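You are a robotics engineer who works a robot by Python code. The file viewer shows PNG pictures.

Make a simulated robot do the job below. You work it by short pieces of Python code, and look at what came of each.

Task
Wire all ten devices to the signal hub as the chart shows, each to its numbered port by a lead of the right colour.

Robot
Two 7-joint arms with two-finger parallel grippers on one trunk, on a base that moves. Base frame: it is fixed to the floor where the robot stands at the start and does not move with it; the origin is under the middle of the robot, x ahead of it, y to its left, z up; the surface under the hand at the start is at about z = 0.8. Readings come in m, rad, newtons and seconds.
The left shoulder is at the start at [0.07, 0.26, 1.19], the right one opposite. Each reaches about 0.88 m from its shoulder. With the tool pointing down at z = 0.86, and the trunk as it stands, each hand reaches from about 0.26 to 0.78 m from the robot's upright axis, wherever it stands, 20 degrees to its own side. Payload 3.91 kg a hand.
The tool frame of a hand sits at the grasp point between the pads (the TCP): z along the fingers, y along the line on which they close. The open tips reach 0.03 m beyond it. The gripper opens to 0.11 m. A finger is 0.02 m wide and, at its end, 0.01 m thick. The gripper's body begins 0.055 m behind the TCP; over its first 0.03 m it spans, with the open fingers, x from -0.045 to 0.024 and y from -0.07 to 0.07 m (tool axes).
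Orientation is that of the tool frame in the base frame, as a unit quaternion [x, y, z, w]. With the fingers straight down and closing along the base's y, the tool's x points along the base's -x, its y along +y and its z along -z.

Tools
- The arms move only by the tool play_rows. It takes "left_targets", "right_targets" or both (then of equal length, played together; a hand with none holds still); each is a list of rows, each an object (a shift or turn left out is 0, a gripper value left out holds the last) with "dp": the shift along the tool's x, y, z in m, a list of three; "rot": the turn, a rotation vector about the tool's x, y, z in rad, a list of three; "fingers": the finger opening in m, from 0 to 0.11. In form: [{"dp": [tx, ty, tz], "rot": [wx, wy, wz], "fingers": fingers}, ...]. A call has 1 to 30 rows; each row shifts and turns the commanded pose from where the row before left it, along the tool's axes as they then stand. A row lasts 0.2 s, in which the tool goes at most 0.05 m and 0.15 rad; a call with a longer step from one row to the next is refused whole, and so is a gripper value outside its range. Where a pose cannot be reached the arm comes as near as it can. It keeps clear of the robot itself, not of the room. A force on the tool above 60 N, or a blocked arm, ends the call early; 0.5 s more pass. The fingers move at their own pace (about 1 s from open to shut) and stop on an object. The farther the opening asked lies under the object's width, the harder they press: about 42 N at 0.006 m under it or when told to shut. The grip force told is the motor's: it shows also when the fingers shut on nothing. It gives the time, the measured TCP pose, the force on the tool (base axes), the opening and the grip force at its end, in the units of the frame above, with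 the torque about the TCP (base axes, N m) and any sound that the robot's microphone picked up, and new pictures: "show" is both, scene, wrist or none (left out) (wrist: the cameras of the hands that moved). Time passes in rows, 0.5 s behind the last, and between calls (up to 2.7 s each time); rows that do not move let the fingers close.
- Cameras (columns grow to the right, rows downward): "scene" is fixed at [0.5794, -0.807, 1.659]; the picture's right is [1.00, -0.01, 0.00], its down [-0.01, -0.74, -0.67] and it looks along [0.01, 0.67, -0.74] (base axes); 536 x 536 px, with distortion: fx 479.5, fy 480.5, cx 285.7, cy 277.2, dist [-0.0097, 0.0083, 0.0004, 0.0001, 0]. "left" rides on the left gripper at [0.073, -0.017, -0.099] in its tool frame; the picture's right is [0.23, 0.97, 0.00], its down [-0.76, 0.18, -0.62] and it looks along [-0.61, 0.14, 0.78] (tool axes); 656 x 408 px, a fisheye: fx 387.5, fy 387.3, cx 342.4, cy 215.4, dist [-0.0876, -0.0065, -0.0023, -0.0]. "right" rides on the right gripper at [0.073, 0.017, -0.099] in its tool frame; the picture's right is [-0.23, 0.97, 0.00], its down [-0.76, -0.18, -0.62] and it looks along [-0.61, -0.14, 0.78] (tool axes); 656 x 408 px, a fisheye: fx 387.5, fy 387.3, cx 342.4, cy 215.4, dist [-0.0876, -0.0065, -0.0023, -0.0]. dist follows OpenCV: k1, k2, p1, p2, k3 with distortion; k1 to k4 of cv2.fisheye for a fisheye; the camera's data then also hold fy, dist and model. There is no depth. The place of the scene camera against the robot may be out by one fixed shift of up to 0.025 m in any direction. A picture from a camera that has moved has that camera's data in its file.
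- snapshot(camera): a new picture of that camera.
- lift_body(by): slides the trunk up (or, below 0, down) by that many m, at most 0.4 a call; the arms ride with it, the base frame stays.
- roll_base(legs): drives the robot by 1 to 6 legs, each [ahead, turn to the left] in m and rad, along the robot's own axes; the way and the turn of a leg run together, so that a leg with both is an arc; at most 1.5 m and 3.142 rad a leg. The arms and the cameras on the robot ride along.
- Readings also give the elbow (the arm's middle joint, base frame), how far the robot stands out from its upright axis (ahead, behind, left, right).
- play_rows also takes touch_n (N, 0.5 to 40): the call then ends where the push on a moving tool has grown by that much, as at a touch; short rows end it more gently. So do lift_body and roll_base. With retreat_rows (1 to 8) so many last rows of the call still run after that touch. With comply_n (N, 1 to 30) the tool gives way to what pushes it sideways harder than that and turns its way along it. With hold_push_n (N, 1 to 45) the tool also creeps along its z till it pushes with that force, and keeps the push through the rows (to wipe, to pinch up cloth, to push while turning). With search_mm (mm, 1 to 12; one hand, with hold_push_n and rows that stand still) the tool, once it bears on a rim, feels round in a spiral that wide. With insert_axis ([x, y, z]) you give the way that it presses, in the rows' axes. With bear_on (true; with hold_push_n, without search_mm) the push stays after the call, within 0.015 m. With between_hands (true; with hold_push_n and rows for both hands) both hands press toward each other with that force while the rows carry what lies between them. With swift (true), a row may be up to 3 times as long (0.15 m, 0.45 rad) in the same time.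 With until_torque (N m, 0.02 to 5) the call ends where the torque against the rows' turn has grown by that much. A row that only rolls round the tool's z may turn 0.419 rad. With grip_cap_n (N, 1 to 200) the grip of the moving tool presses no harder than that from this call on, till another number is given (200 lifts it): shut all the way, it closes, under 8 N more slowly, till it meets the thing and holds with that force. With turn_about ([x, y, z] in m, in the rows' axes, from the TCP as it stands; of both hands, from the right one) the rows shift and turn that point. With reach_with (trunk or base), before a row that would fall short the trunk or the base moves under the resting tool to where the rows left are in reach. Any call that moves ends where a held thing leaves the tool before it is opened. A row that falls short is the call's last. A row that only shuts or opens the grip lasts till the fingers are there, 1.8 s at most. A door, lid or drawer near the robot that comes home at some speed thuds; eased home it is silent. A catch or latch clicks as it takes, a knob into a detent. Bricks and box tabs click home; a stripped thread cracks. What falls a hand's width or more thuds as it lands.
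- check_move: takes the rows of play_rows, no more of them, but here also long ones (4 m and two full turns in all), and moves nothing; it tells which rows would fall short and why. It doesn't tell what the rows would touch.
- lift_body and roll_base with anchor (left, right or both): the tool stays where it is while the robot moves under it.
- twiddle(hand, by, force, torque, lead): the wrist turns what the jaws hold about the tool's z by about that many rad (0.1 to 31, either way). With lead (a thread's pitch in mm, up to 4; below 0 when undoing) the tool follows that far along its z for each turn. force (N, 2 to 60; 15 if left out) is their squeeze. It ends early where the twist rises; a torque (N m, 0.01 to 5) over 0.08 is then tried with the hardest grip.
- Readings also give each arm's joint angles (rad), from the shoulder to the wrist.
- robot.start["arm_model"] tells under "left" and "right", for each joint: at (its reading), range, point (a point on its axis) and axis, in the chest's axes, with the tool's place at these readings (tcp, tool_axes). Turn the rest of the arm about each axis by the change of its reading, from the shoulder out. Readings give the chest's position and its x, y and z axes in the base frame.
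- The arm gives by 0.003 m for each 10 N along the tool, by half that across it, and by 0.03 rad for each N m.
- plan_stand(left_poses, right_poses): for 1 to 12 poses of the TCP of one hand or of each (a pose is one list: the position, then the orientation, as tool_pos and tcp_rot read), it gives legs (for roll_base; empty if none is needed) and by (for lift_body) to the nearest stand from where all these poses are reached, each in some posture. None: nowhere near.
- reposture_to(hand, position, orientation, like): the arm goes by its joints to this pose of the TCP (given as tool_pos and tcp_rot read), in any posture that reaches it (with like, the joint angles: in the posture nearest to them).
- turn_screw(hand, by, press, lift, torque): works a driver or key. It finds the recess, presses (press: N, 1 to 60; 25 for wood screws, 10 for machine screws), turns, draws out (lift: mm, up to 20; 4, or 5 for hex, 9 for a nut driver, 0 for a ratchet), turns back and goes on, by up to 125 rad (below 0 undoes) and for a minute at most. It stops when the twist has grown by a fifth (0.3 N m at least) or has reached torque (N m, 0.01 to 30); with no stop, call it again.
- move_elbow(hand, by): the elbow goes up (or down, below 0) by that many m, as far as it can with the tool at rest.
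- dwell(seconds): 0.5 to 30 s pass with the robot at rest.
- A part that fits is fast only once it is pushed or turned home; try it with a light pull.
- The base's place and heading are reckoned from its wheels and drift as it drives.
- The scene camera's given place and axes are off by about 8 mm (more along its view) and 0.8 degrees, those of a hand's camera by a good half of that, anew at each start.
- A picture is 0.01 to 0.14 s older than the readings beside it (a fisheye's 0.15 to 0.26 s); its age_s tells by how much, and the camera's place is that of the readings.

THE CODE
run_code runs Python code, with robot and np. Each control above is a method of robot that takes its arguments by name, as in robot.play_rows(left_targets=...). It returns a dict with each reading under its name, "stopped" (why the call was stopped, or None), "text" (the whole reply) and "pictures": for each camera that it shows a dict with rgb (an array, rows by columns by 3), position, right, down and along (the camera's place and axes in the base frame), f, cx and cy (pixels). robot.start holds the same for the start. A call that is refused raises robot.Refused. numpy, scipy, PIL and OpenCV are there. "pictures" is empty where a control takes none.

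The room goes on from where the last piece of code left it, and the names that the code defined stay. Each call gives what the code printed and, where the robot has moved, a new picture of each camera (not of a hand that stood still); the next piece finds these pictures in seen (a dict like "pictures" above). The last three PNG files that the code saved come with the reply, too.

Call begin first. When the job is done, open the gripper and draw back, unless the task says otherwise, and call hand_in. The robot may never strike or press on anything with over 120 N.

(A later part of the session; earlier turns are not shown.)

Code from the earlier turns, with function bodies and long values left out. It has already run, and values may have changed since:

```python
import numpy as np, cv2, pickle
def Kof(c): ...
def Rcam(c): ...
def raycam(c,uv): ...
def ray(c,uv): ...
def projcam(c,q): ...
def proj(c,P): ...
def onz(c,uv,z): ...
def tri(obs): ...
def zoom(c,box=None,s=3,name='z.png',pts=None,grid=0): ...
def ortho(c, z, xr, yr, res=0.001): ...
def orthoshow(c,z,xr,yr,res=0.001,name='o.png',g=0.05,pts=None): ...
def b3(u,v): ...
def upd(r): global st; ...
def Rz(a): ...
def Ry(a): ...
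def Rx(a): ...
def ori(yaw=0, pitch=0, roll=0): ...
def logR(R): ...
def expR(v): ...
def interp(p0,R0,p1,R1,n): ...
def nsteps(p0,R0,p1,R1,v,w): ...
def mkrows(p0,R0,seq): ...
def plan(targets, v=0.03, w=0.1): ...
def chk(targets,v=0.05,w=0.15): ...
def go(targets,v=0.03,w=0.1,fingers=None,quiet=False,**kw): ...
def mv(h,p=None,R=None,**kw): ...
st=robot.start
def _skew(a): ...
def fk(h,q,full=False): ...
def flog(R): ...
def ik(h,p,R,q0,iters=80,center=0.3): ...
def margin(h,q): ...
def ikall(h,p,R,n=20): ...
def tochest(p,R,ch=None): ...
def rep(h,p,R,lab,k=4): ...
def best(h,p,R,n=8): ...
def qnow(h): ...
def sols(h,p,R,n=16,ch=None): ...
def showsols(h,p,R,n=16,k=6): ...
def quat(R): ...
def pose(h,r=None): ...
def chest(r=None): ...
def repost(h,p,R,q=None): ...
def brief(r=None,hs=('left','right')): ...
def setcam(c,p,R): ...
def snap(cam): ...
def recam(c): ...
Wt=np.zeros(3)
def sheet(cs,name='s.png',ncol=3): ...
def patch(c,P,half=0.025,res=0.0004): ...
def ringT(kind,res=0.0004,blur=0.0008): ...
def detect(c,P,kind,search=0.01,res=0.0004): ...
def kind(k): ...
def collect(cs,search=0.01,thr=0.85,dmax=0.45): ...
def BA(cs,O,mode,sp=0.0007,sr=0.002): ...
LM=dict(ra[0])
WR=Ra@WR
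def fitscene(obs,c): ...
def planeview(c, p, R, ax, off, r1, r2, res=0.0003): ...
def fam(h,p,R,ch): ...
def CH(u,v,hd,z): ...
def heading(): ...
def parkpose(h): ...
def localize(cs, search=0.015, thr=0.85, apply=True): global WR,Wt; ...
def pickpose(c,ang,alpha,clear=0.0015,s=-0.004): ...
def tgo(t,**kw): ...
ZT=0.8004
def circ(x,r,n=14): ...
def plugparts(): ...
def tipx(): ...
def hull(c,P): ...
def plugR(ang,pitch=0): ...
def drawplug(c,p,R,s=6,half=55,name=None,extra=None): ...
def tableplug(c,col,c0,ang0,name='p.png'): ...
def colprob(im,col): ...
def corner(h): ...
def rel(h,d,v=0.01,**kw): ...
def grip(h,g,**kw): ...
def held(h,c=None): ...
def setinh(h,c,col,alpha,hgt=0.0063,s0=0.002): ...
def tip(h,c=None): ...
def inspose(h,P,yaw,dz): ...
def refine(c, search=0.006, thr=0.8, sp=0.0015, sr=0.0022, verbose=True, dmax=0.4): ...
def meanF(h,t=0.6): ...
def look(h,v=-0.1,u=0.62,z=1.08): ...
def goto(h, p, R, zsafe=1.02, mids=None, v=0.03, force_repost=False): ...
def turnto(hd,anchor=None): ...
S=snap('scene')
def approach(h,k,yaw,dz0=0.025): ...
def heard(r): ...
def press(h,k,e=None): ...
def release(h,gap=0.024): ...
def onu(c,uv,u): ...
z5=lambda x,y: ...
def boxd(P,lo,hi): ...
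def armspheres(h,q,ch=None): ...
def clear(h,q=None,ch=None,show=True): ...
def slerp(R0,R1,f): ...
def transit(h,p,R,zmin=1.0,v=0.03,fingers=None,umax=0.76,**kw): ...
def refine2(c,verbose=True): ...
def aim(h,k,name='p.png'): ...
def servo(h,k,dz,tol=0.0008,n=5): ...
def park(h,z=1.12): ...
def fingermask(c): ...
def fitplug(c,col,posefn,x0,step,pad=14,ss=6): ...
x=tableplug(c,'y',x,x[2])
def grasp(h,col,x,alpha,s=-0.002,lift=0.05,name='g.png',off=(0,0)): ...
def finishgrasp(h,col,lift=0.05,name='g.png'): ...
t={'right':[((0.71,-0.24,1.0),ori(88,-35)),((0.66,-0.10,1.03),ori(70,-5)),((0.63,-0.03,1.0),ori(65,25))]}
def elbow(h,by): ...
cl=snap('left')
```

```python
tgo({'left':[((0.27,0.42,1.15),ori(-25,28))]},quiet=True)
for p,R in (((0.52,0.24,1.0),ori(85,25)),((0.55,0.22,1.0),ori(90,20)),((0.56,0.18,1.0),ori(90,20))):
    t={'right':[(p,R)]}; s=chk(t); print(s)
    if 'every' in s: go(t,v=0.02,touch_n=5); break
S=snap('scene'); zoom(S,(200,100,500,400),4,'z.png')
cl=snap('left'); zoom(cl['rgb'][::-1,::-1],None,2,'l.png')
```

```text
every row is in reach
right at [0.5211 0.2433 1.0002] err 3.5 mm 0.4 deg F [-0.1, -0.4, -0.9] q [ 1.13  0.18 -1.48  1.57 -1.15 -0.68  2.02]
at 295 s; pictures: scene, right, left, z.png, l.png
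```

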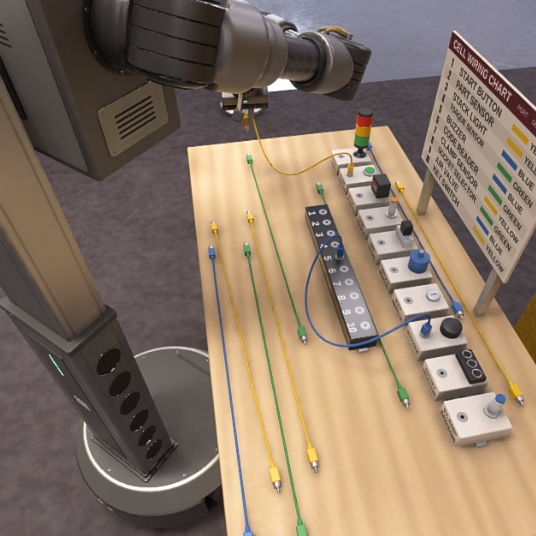

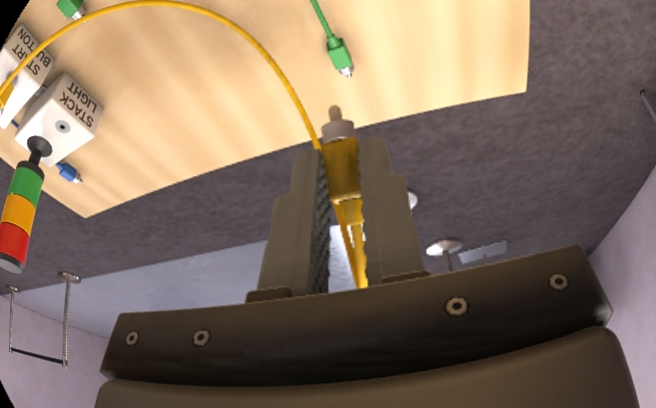

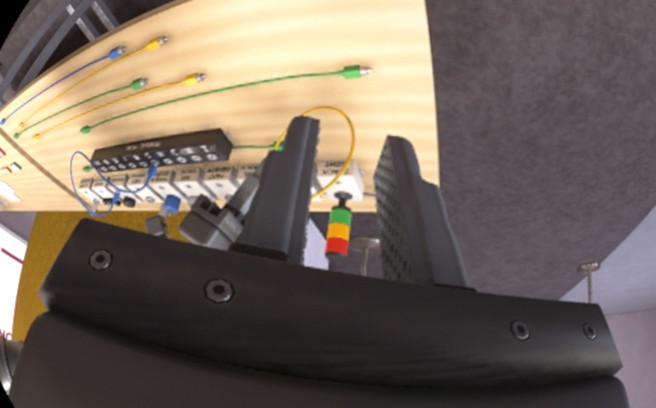

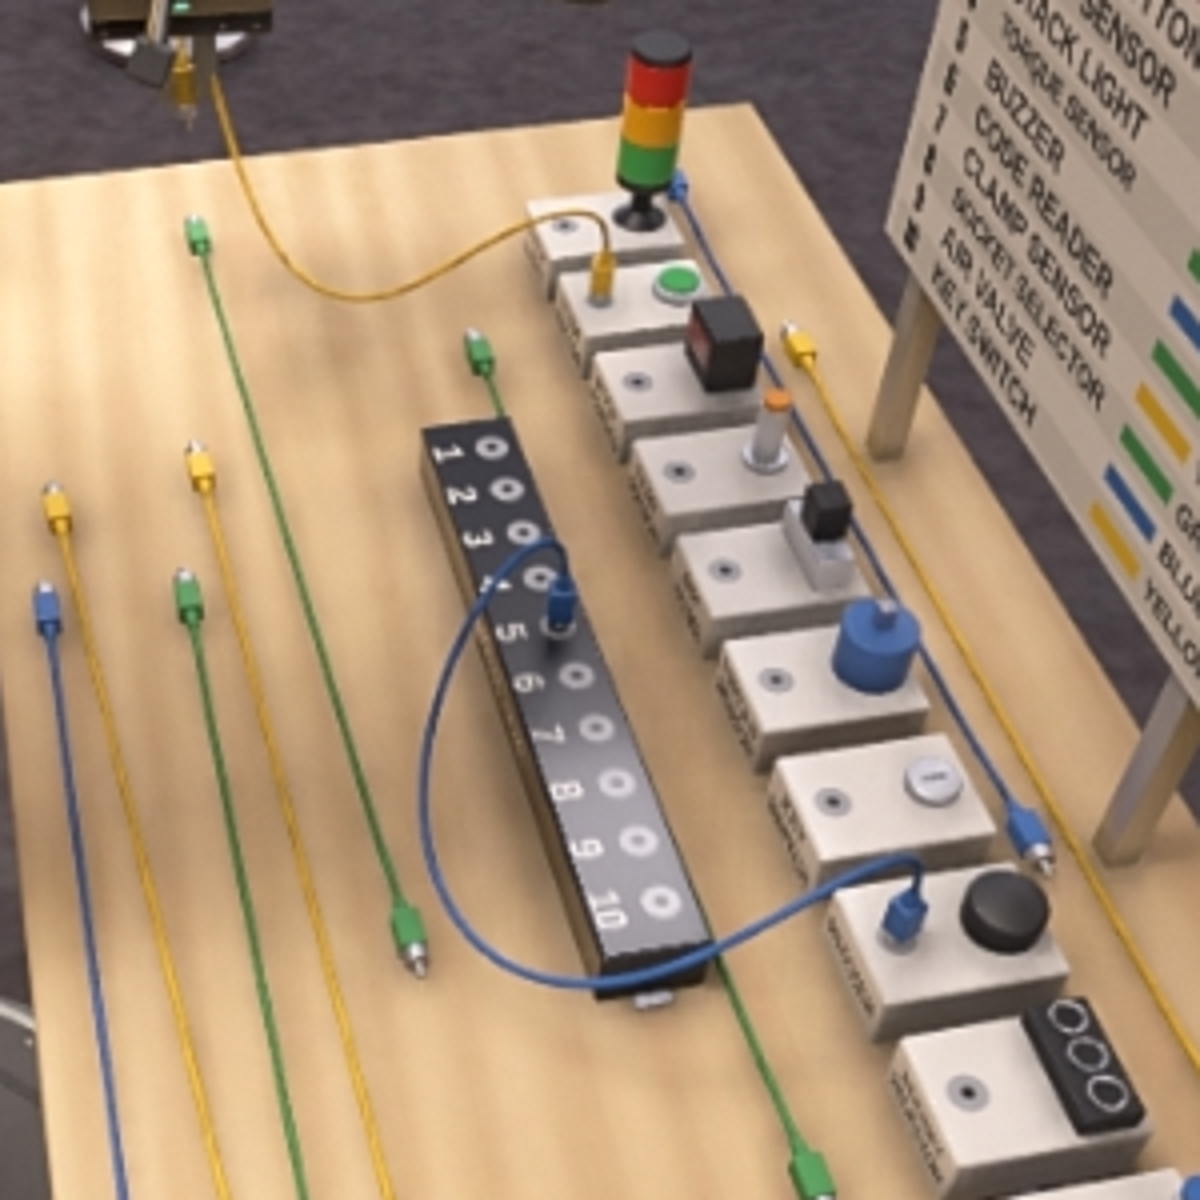

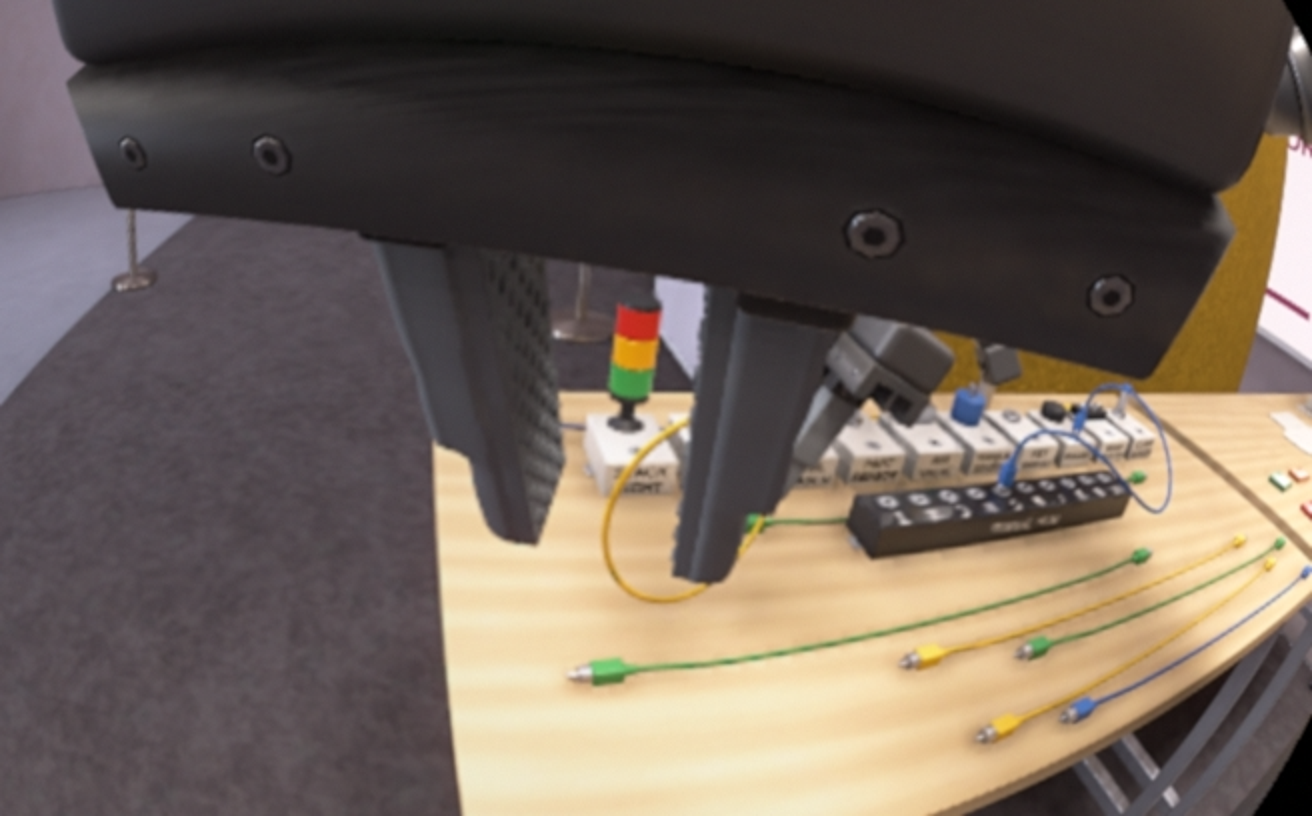

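```python
w1=inspose('right',(0.54,0.18,0.84),75,0.05); w2=inspose('right',(0.60,0.04,0.84),50,0.045); w3=inspose('right',LM[1],35,0.04)
tgo({'right':[w1,w2,w3]},v=0.02,touch_n=6); clear('right')
e,c=approach('right',1,35)
cl=snap('left'); zoom(cl['rgb'][::-1,::-1],None,2,'l.png')
```

```text
right at [0.6606 0.0081 0.9261] err 2.5 mm 0.2 deg F [0.1, 0.2, -0.2] q [ 0.62  0.71 -1.77  1.95  1.01 -1.26  0.9 ]
  clearance arm [('hub', 0.129), ('table', 0.163), ('chart', 0.168)]
  clearance grip [('hub', 0.107), ('table', 0.118), ('devs', 0.16)]
  socket-tip [  0.7   1.3 -26.6] rings [1, 'stack', 3, 4, 'part', 'air'] corr [ 0.9 -0.3  1.4] px 0.16 tilt 0.2
  socket-tip [  0.4  -0.5 -11.4] rings [1, 3, 4, 'part', 'air'] corr [0.6 0.  0.5] px 0.17 tilt 0.3
  socket-tip [ 0.4 -0.6 -8.3] rings [1, 3, 4, 'part', 'air'] corr [ 1.1 -0.2  2. ] px 0.20 tilt 0.4
  socket-tip [-0.6  0.2 -3.3] rings [1, 3, 4, 'part', 'air'] corr [ 0.6 -0.4 -0. ] px 0.20 tilt 0.3
  socket-tip [ 0.   0.3 -4. ] rings [1, 3, 4, 'part', 'air'] corr [ 1.9  1.2 -1.9] px 0.23 tilt 0.4
at 312 s; pictures: scene, right, p.png, l.png
```

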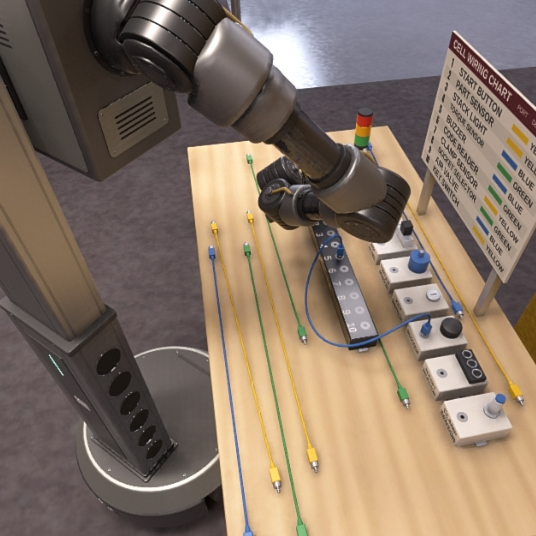

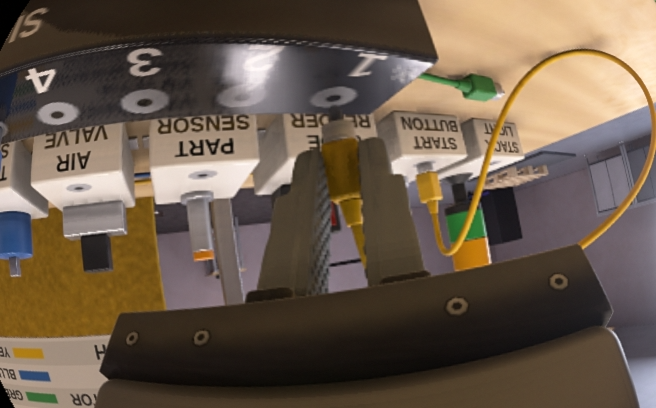

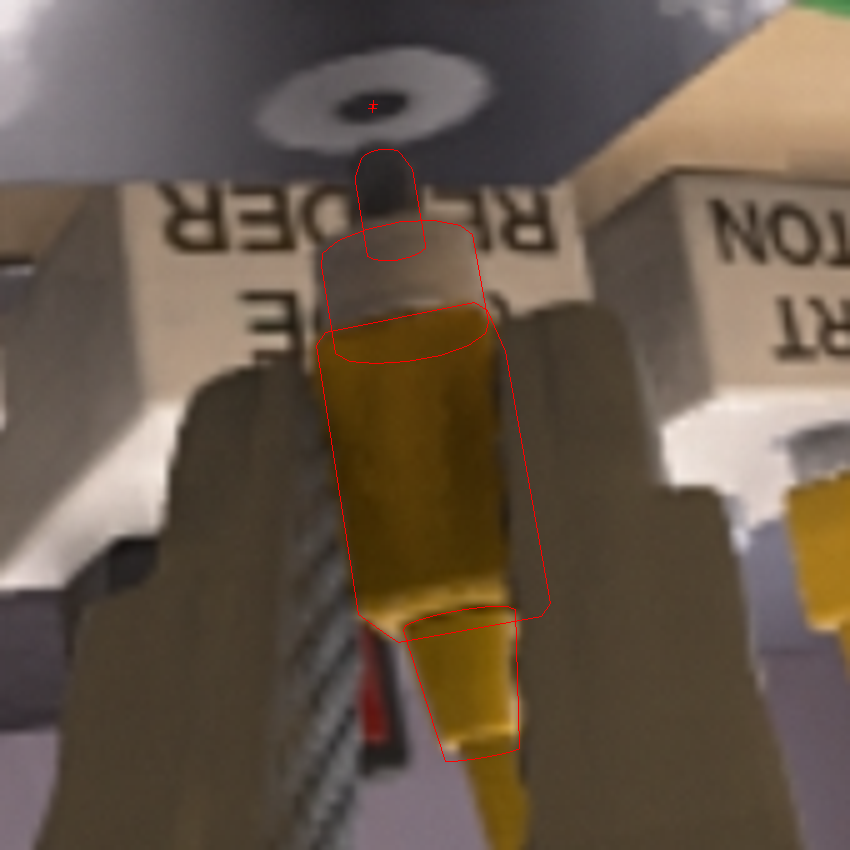

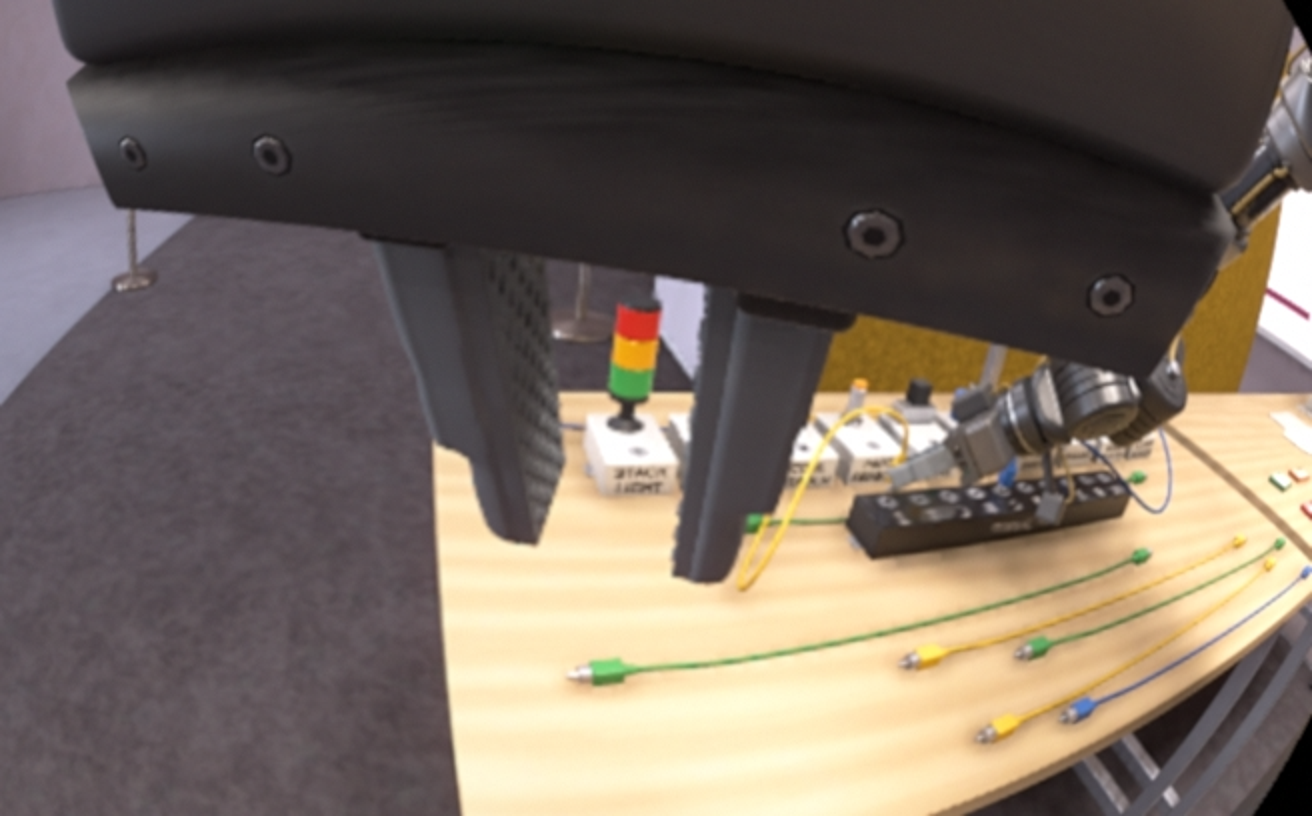

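```python
press('right',1,e); release('right'); clear('right')
```

```text
socket-tip [ 0.6 -0.4  3.8] rings [3, 4, 'part', 'air'] corr [-0.7 -0.4  0.8] px 0.07 tilt 0.8
touch F [ 2.9  1.6 -0.4] []
  socket-tip [ 0.6 -0.4  9.4] rings [3, 4, 'part', 'air'] corr [ 0.3  0.6 -0.2] px 0.08 tilt 1.0
push F [ 2.2 -0.6 14.9] ['heard: snap'] None
pull F [ 1.2  3.1 -3.5] rise 0.3 mm []
  socket-tip [ 0.8 -0.3  9.4] rings [3, 4, 'part', 'air'] corr [ 0.2  0.5 -0.2] px 0.08 tilt 0.4
right p [0.6601 0.0088 0.8791] F [-0.4  0.3  0.5] T [-0.01, 0.01, -0.01] gap 0.0239 0.1 q [ 0.52  0.68 -1.66  1.8   0.82 -1.14  1.04]
[]
right p [ 0.5981 -0.0353  0.9966] F [0.7 0.8 0.6] T [0.0, -0.01, -0.02] gap 0.0239 0.1 q [-0.19  0.09 -0.61  2.35  1.48 -1.02 -0.86]
  clearance arm [('table', 0.146), ('hub', 0.216), ('devs', 0.291)]
  clearance grip [('hub', 0.185), ('table', 0.189), ('devs', 0.253)]
at 330 s; pictures: scene, right, p.png, s.png
```

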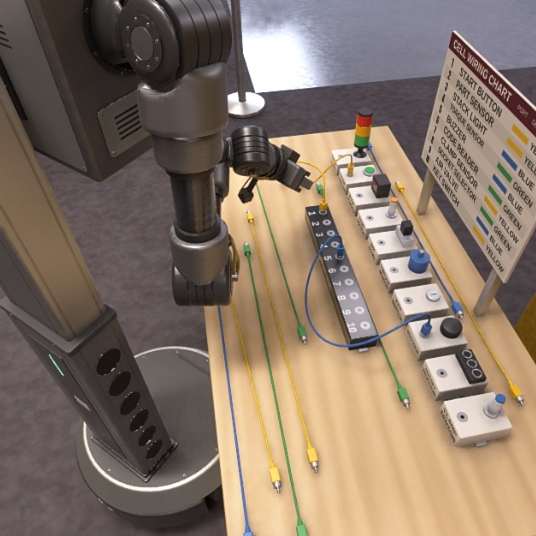

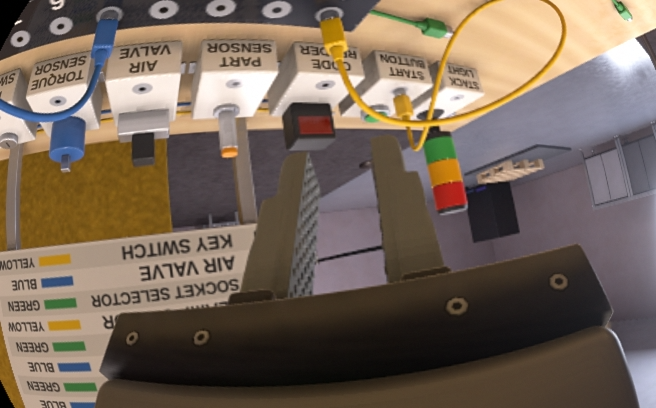

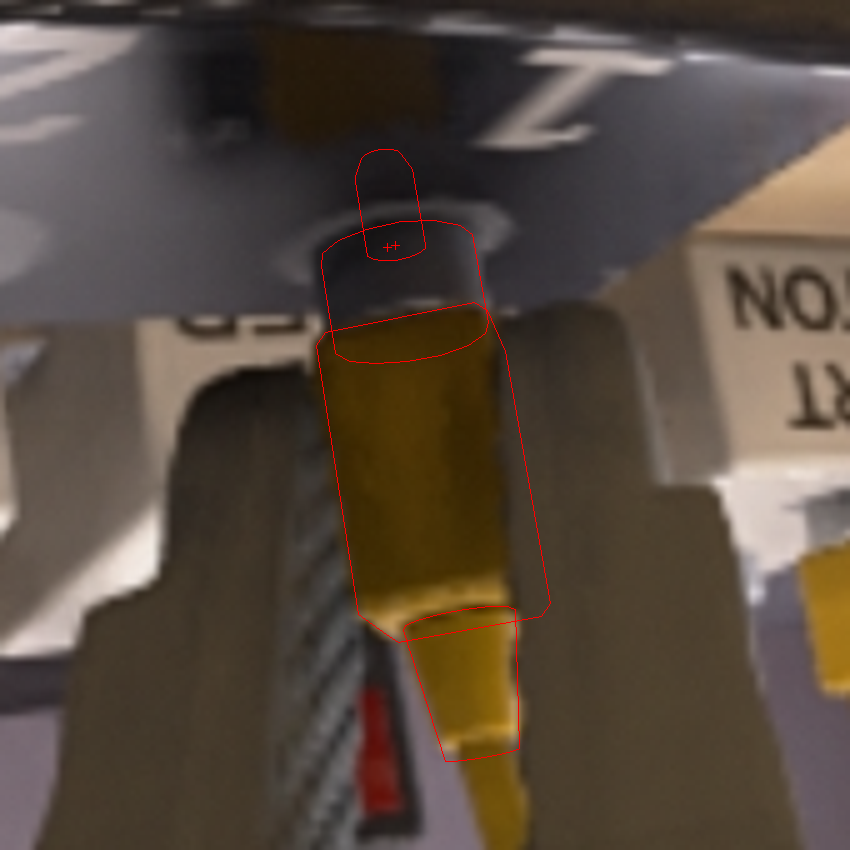

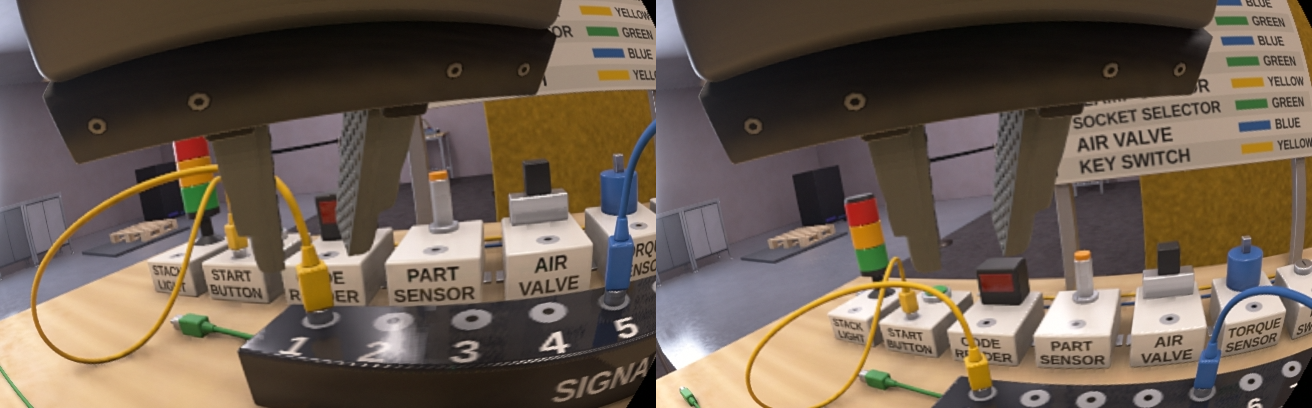

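```python
def pathclear(h,q1,q0=None,n=20):
    q0=qnow(h) if q0 is None else q0; cp,cR=chest()
    c=[clear(h,q0+(q1-q0)*f,show=False) for f in np.linspace(0,1,n)]
    zs=[(cR@fk(h,q0+(q1-q0)*f)[0]+cp)[2] for f in np.linspace(0,1,n)]
    return np.min(c,0),min(zs)
print(chk({'right':[(pose('right')[0]+[0.03,0,0.06],None)]}))
p,R=parkpose('right'); p[2]=1.12; m,q=fam('right',p,R,chest()); print(m,q,pathclear('right',q))
p2,R2=np.array([0.66,-0.03,1.08]),ori(50,35); m2,q2=fam('right',p2,R2,chest()); print(m2,q2,pathclear('right',q2),pathclear('right',q,q2))
```

```text
right hand would fall short: row 1, 2 (row 1: the arm would meet the robot's body; short by 0.009 m and 0.0 rad; another posture of the arm reaches the last pose; with reach_with the robot looks for a place from which the rows are in reach)
0.30356134024377646 [ 1.8851  0.7646 -2.1421  2.2097 -1.1572 -0.0199  2.3358] (array([0.1037, 0.1848]), np.float64(0.9968075804876413))
0.033483674866234825 [ 1.6868  0.7514 -2.276   2.4402 -0.9626 -1.0077  2.9685] (array([0.0989, 0.1848]), np.float64(0.9968075804876413)) (array([0.1399, 0.1963]), np.float64(1.0785629796678426))
at 330 s; pictures: scene
```

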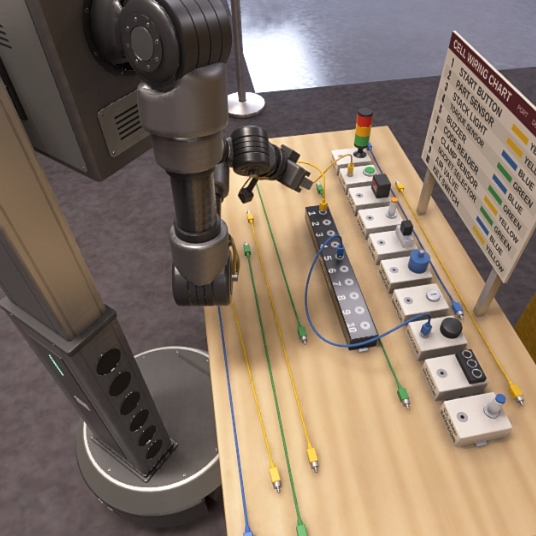

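```python
repost('right',p,R,q); print(heard(st)); clear('right')
park('left')
turnto(-40)
c=snap('left'); localize([c],0.018); localize([c],0.005)
S=snap('scene'); orthoshow(S,0.807,(0.3,1.05),(-0.8,0.5),0.0008,'o.png'); zoom(S,(180,100,536,456),4,'z.png')
```

```text
right p [ 0.6675 -0.0523  1.1199] F [0.2 0.3 0.2] T [-0.03, 0.0, 0.01] gap 0.0239 0.1 q [ 1.88  0.77 -2.13  2.22 -1.17 -0.03  2.33]
[]
  clearance arm [('chart', 0.188), ('tops', 0.34), ('postL', 0.344)]
  clearance grip [('chart', 0.198), ('postL', 0.299), ('tops', 0.304)]
heading -39.3 chest [ 0.1601 -0.137   1.4129] None
localize n=5 shift 0.4 -3.1 mm yaw -0.43 rms 0.2
localize n=5 shift -0.0 -0.0 mm yaw -0.04 rms 0.2
at 343 s; pictures: scene, right, left, o.png, z.png
```

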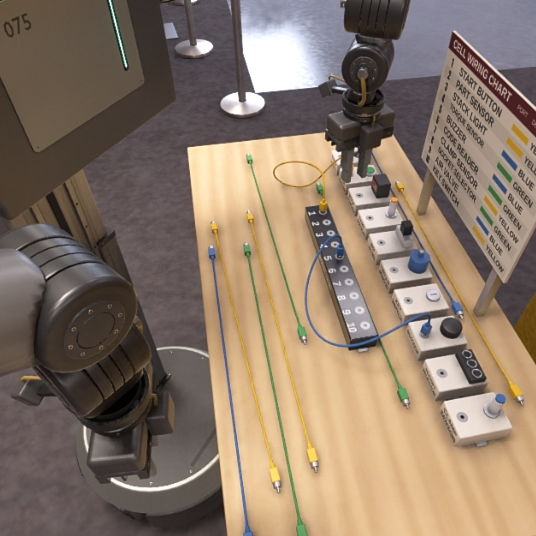

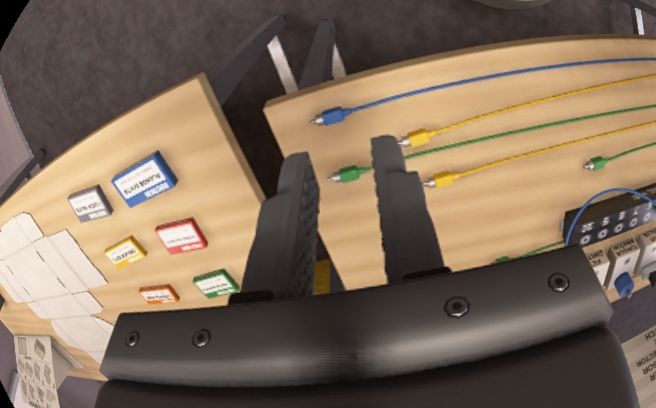

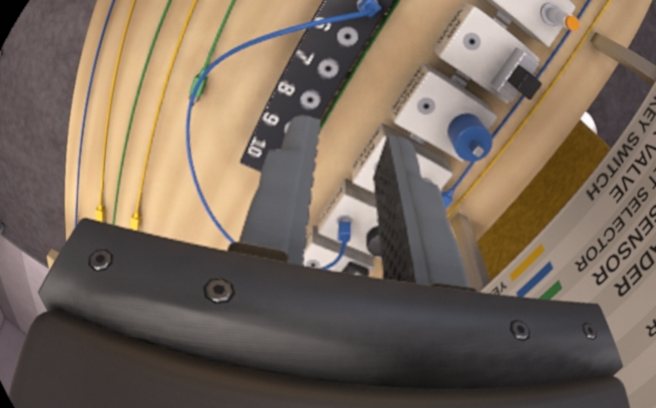

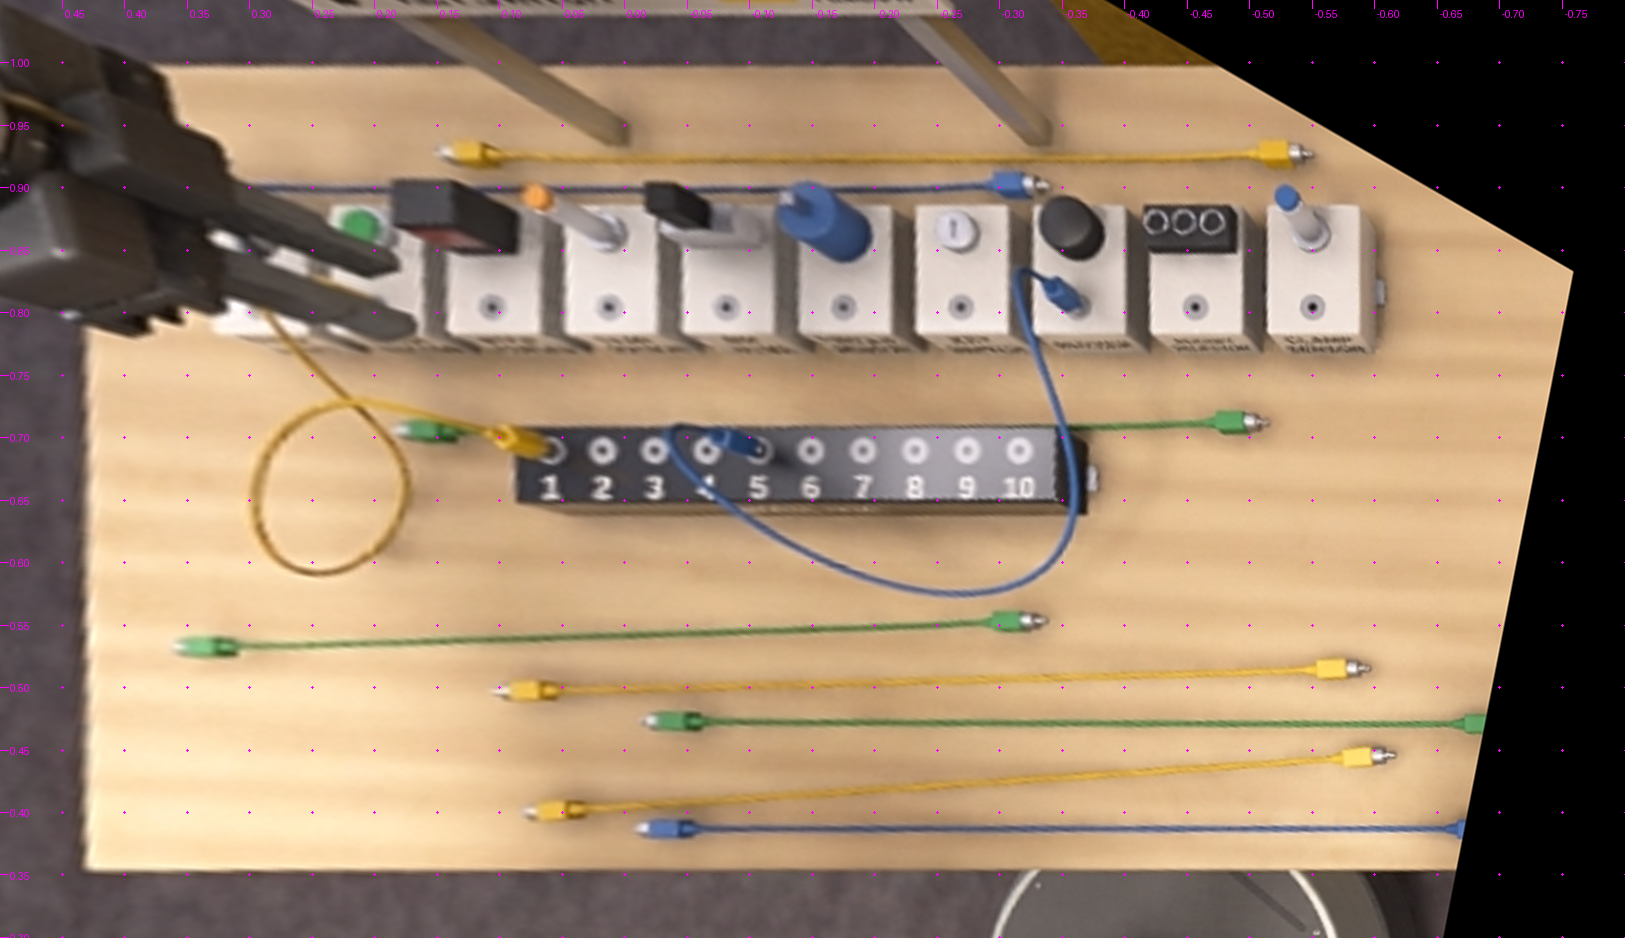

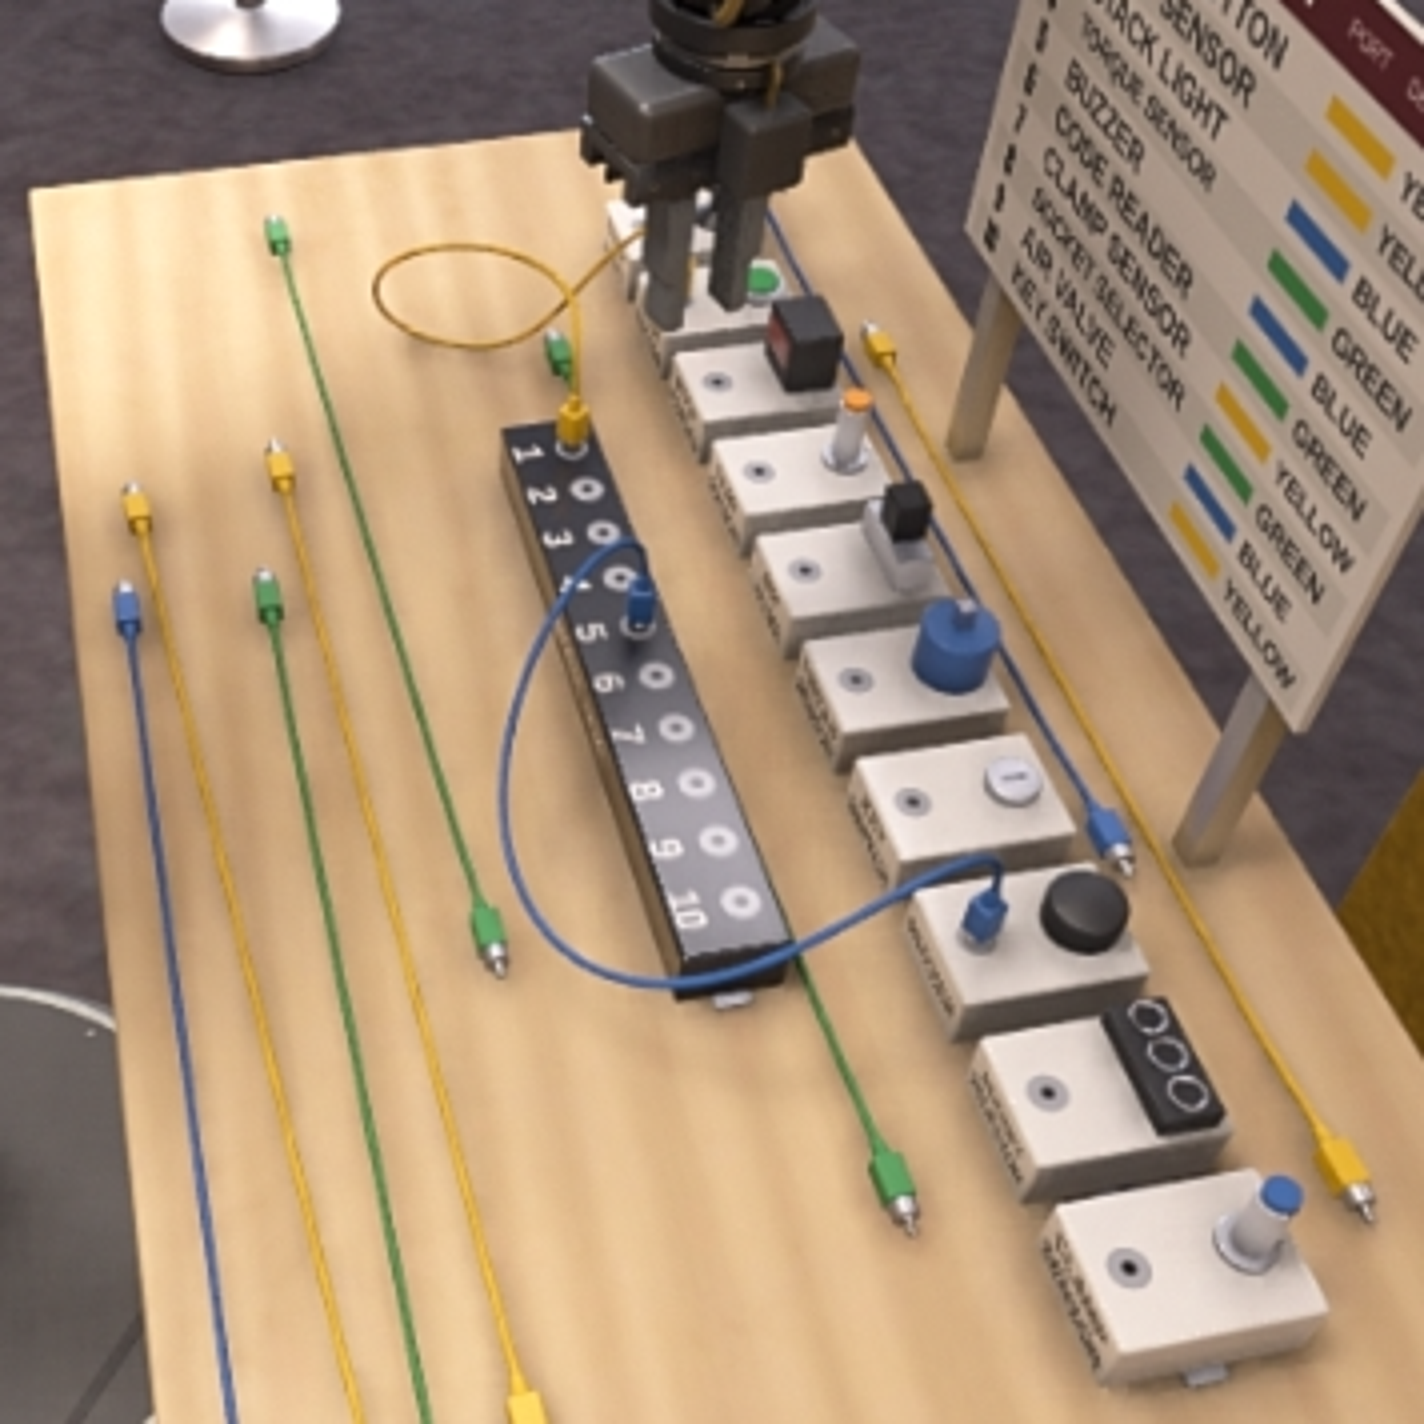

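```python
p,R=pickpose((0.707,0.155),90,42,clear=0.15)
print(fam('left',*pickpose((0.707,0.155),90,42),chest()))
transit('left',p,R,zmin=0.98,fingers=0.026); clear('left')
c=snap('left'); x=tableplug(c,'g',(0.707,0.155),90); cA=c
zoom(c,None,2,'l.png',grid=20)
S=snap('scene'); zoom(S,(260,120,400,260),8,'z.png',grid=10)
```

```text
(0.26888201846521254, array([ 0.9893,  0.7752, -2.2312,  1.3439, -1.1972, -0.3335,  1.5007]))
left at [0.7057 0.1399 0.9784] err 2.2 mm 0.3 deg F [0.7, -0.4, 1.4] q [ 1.49  0.94 -2.51  1.9  -1.37 -0.28  1.75]
  clearance arm [('chart', 0.122), ('tops', 0.173), ('hub', 0.181)]
  clearance grip [('tops', 0.133), ('lamp', 0.139), ('hub', 0.151)]
plug [ 0.7058  0.1529 89.9379] cover 0.64
at 346 s; pictures: scene, left, p.png, l.png, z.png
```

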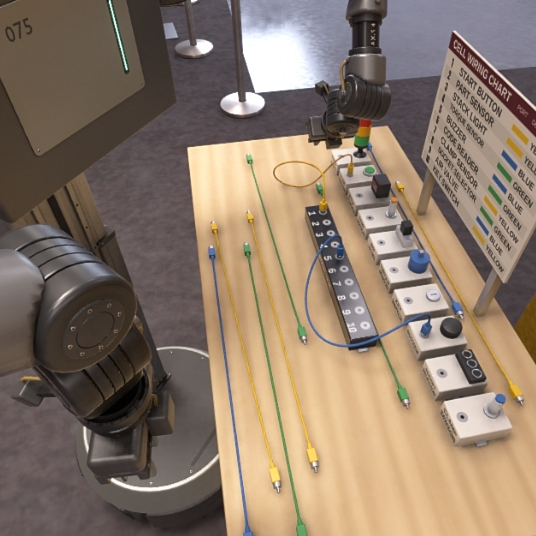

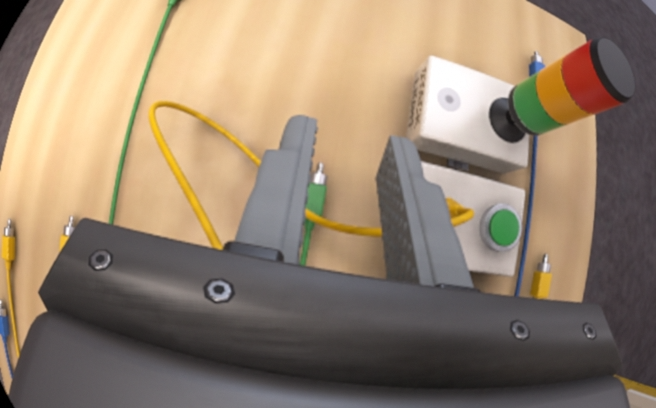

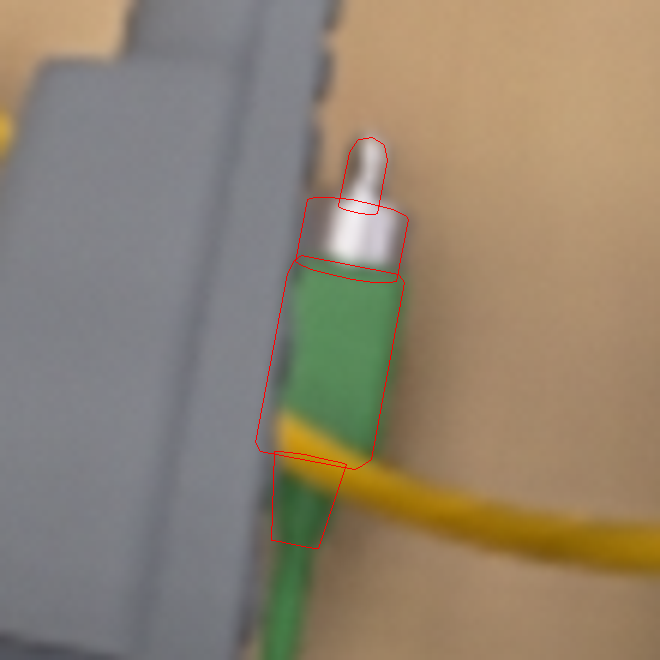

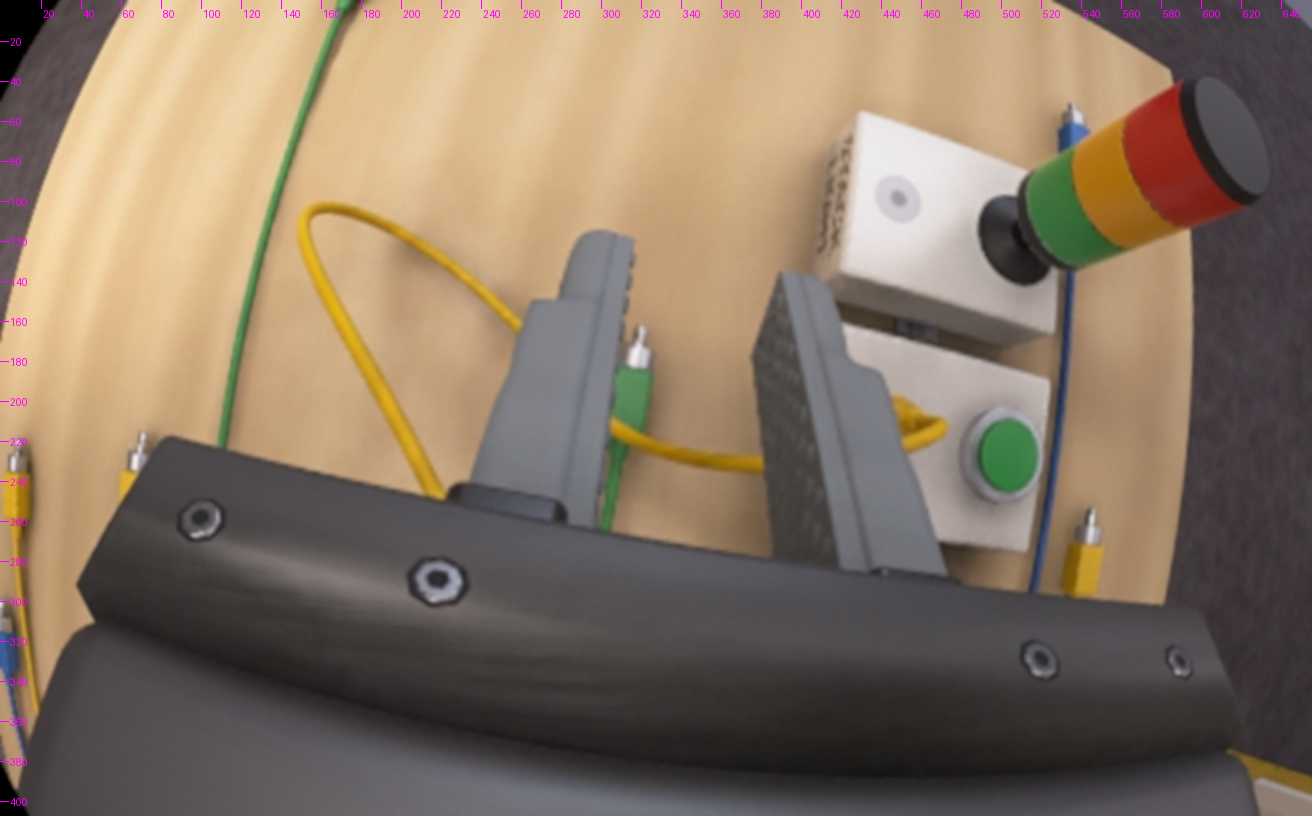

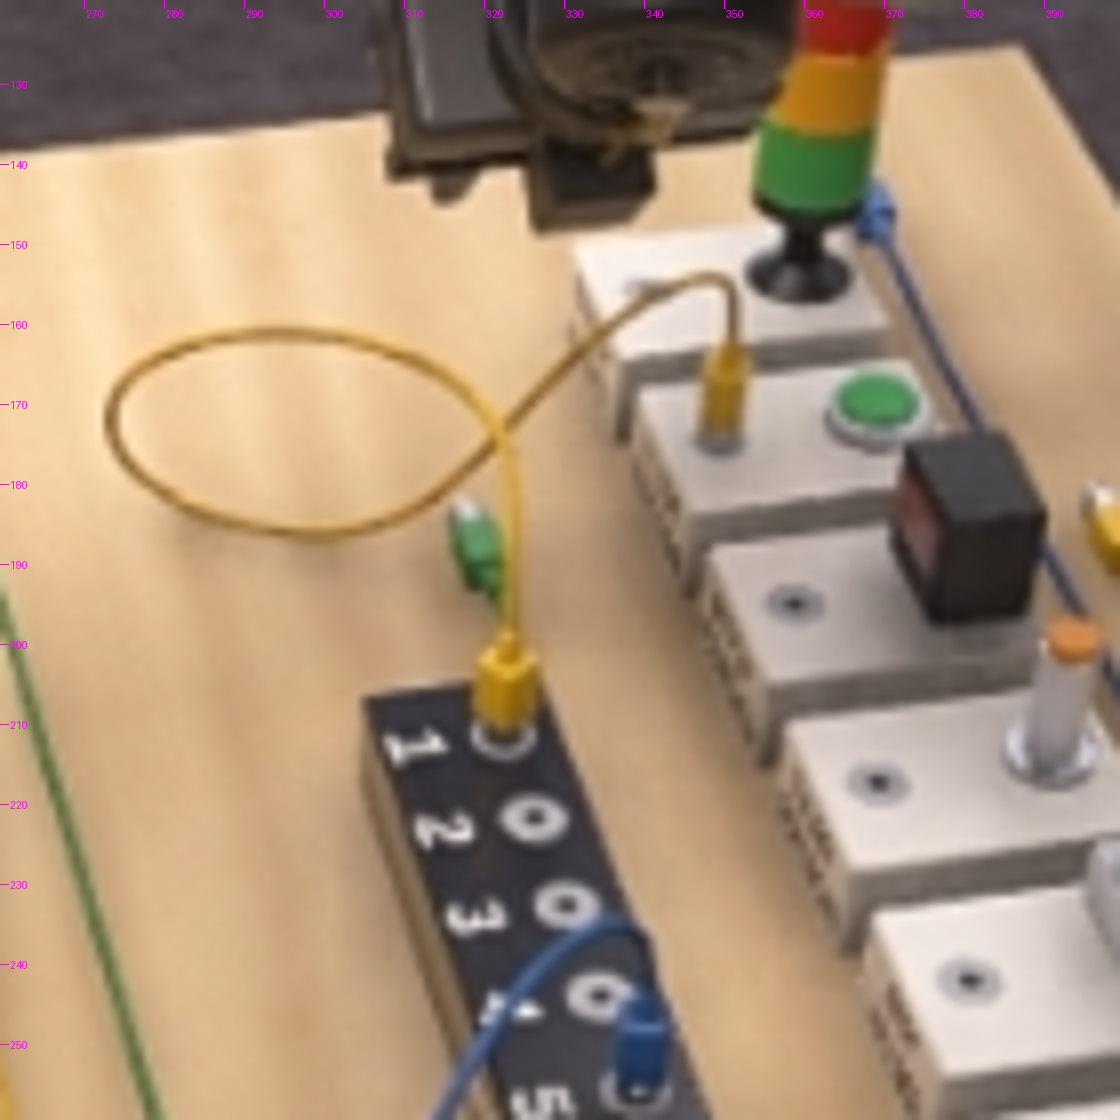

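```python
x=np.array([0.7062,0.1535,90.])
p,R=pickpose(x,90,42,clear=0.0)
tgo({'left':[(p-R[:,2]*0.2,R),(p-R[:,2]*0.12,R)]},v=0.02,touch_n=4)
r=tgo({'left':[(p-R[:,2]*0.05,R)]},v=0.008,touch_n=3); clear('left')
c=snap('left'); x=tableplug(c,'g',x,90)
S=snap('scene'); zoom(S,(260,120,400,260),6,'z.png',grid=10)
```

```text
left at [0.7094 0.0568 0.9194] err 3.3 mm 0.3 deg F [-0.1, -0.3, -0.3] q [ 1.35  0.66 -2.46  1.67 -1.3  -0.14  1.8 ]
left at [0.7045 0.1014 0.8679] err 2.9 mm 0.1 deg F [0.1, -0.5, 1.2] q [ 1.16  0.73 -2.36  1.52 -1.25 -0.26  1.66]
  clearance arm [('hub', 0.07), ('devs', 0.087), ('tops', 0.099)]
  clearance grip [('hub', 0.041), ('devs', 0.053), ('tops', 0.064)]
plug [ 0.7067  0.1547 90.2247] cover 0.90
at 359 s; pictures: scene, left, p.png, z.png
```

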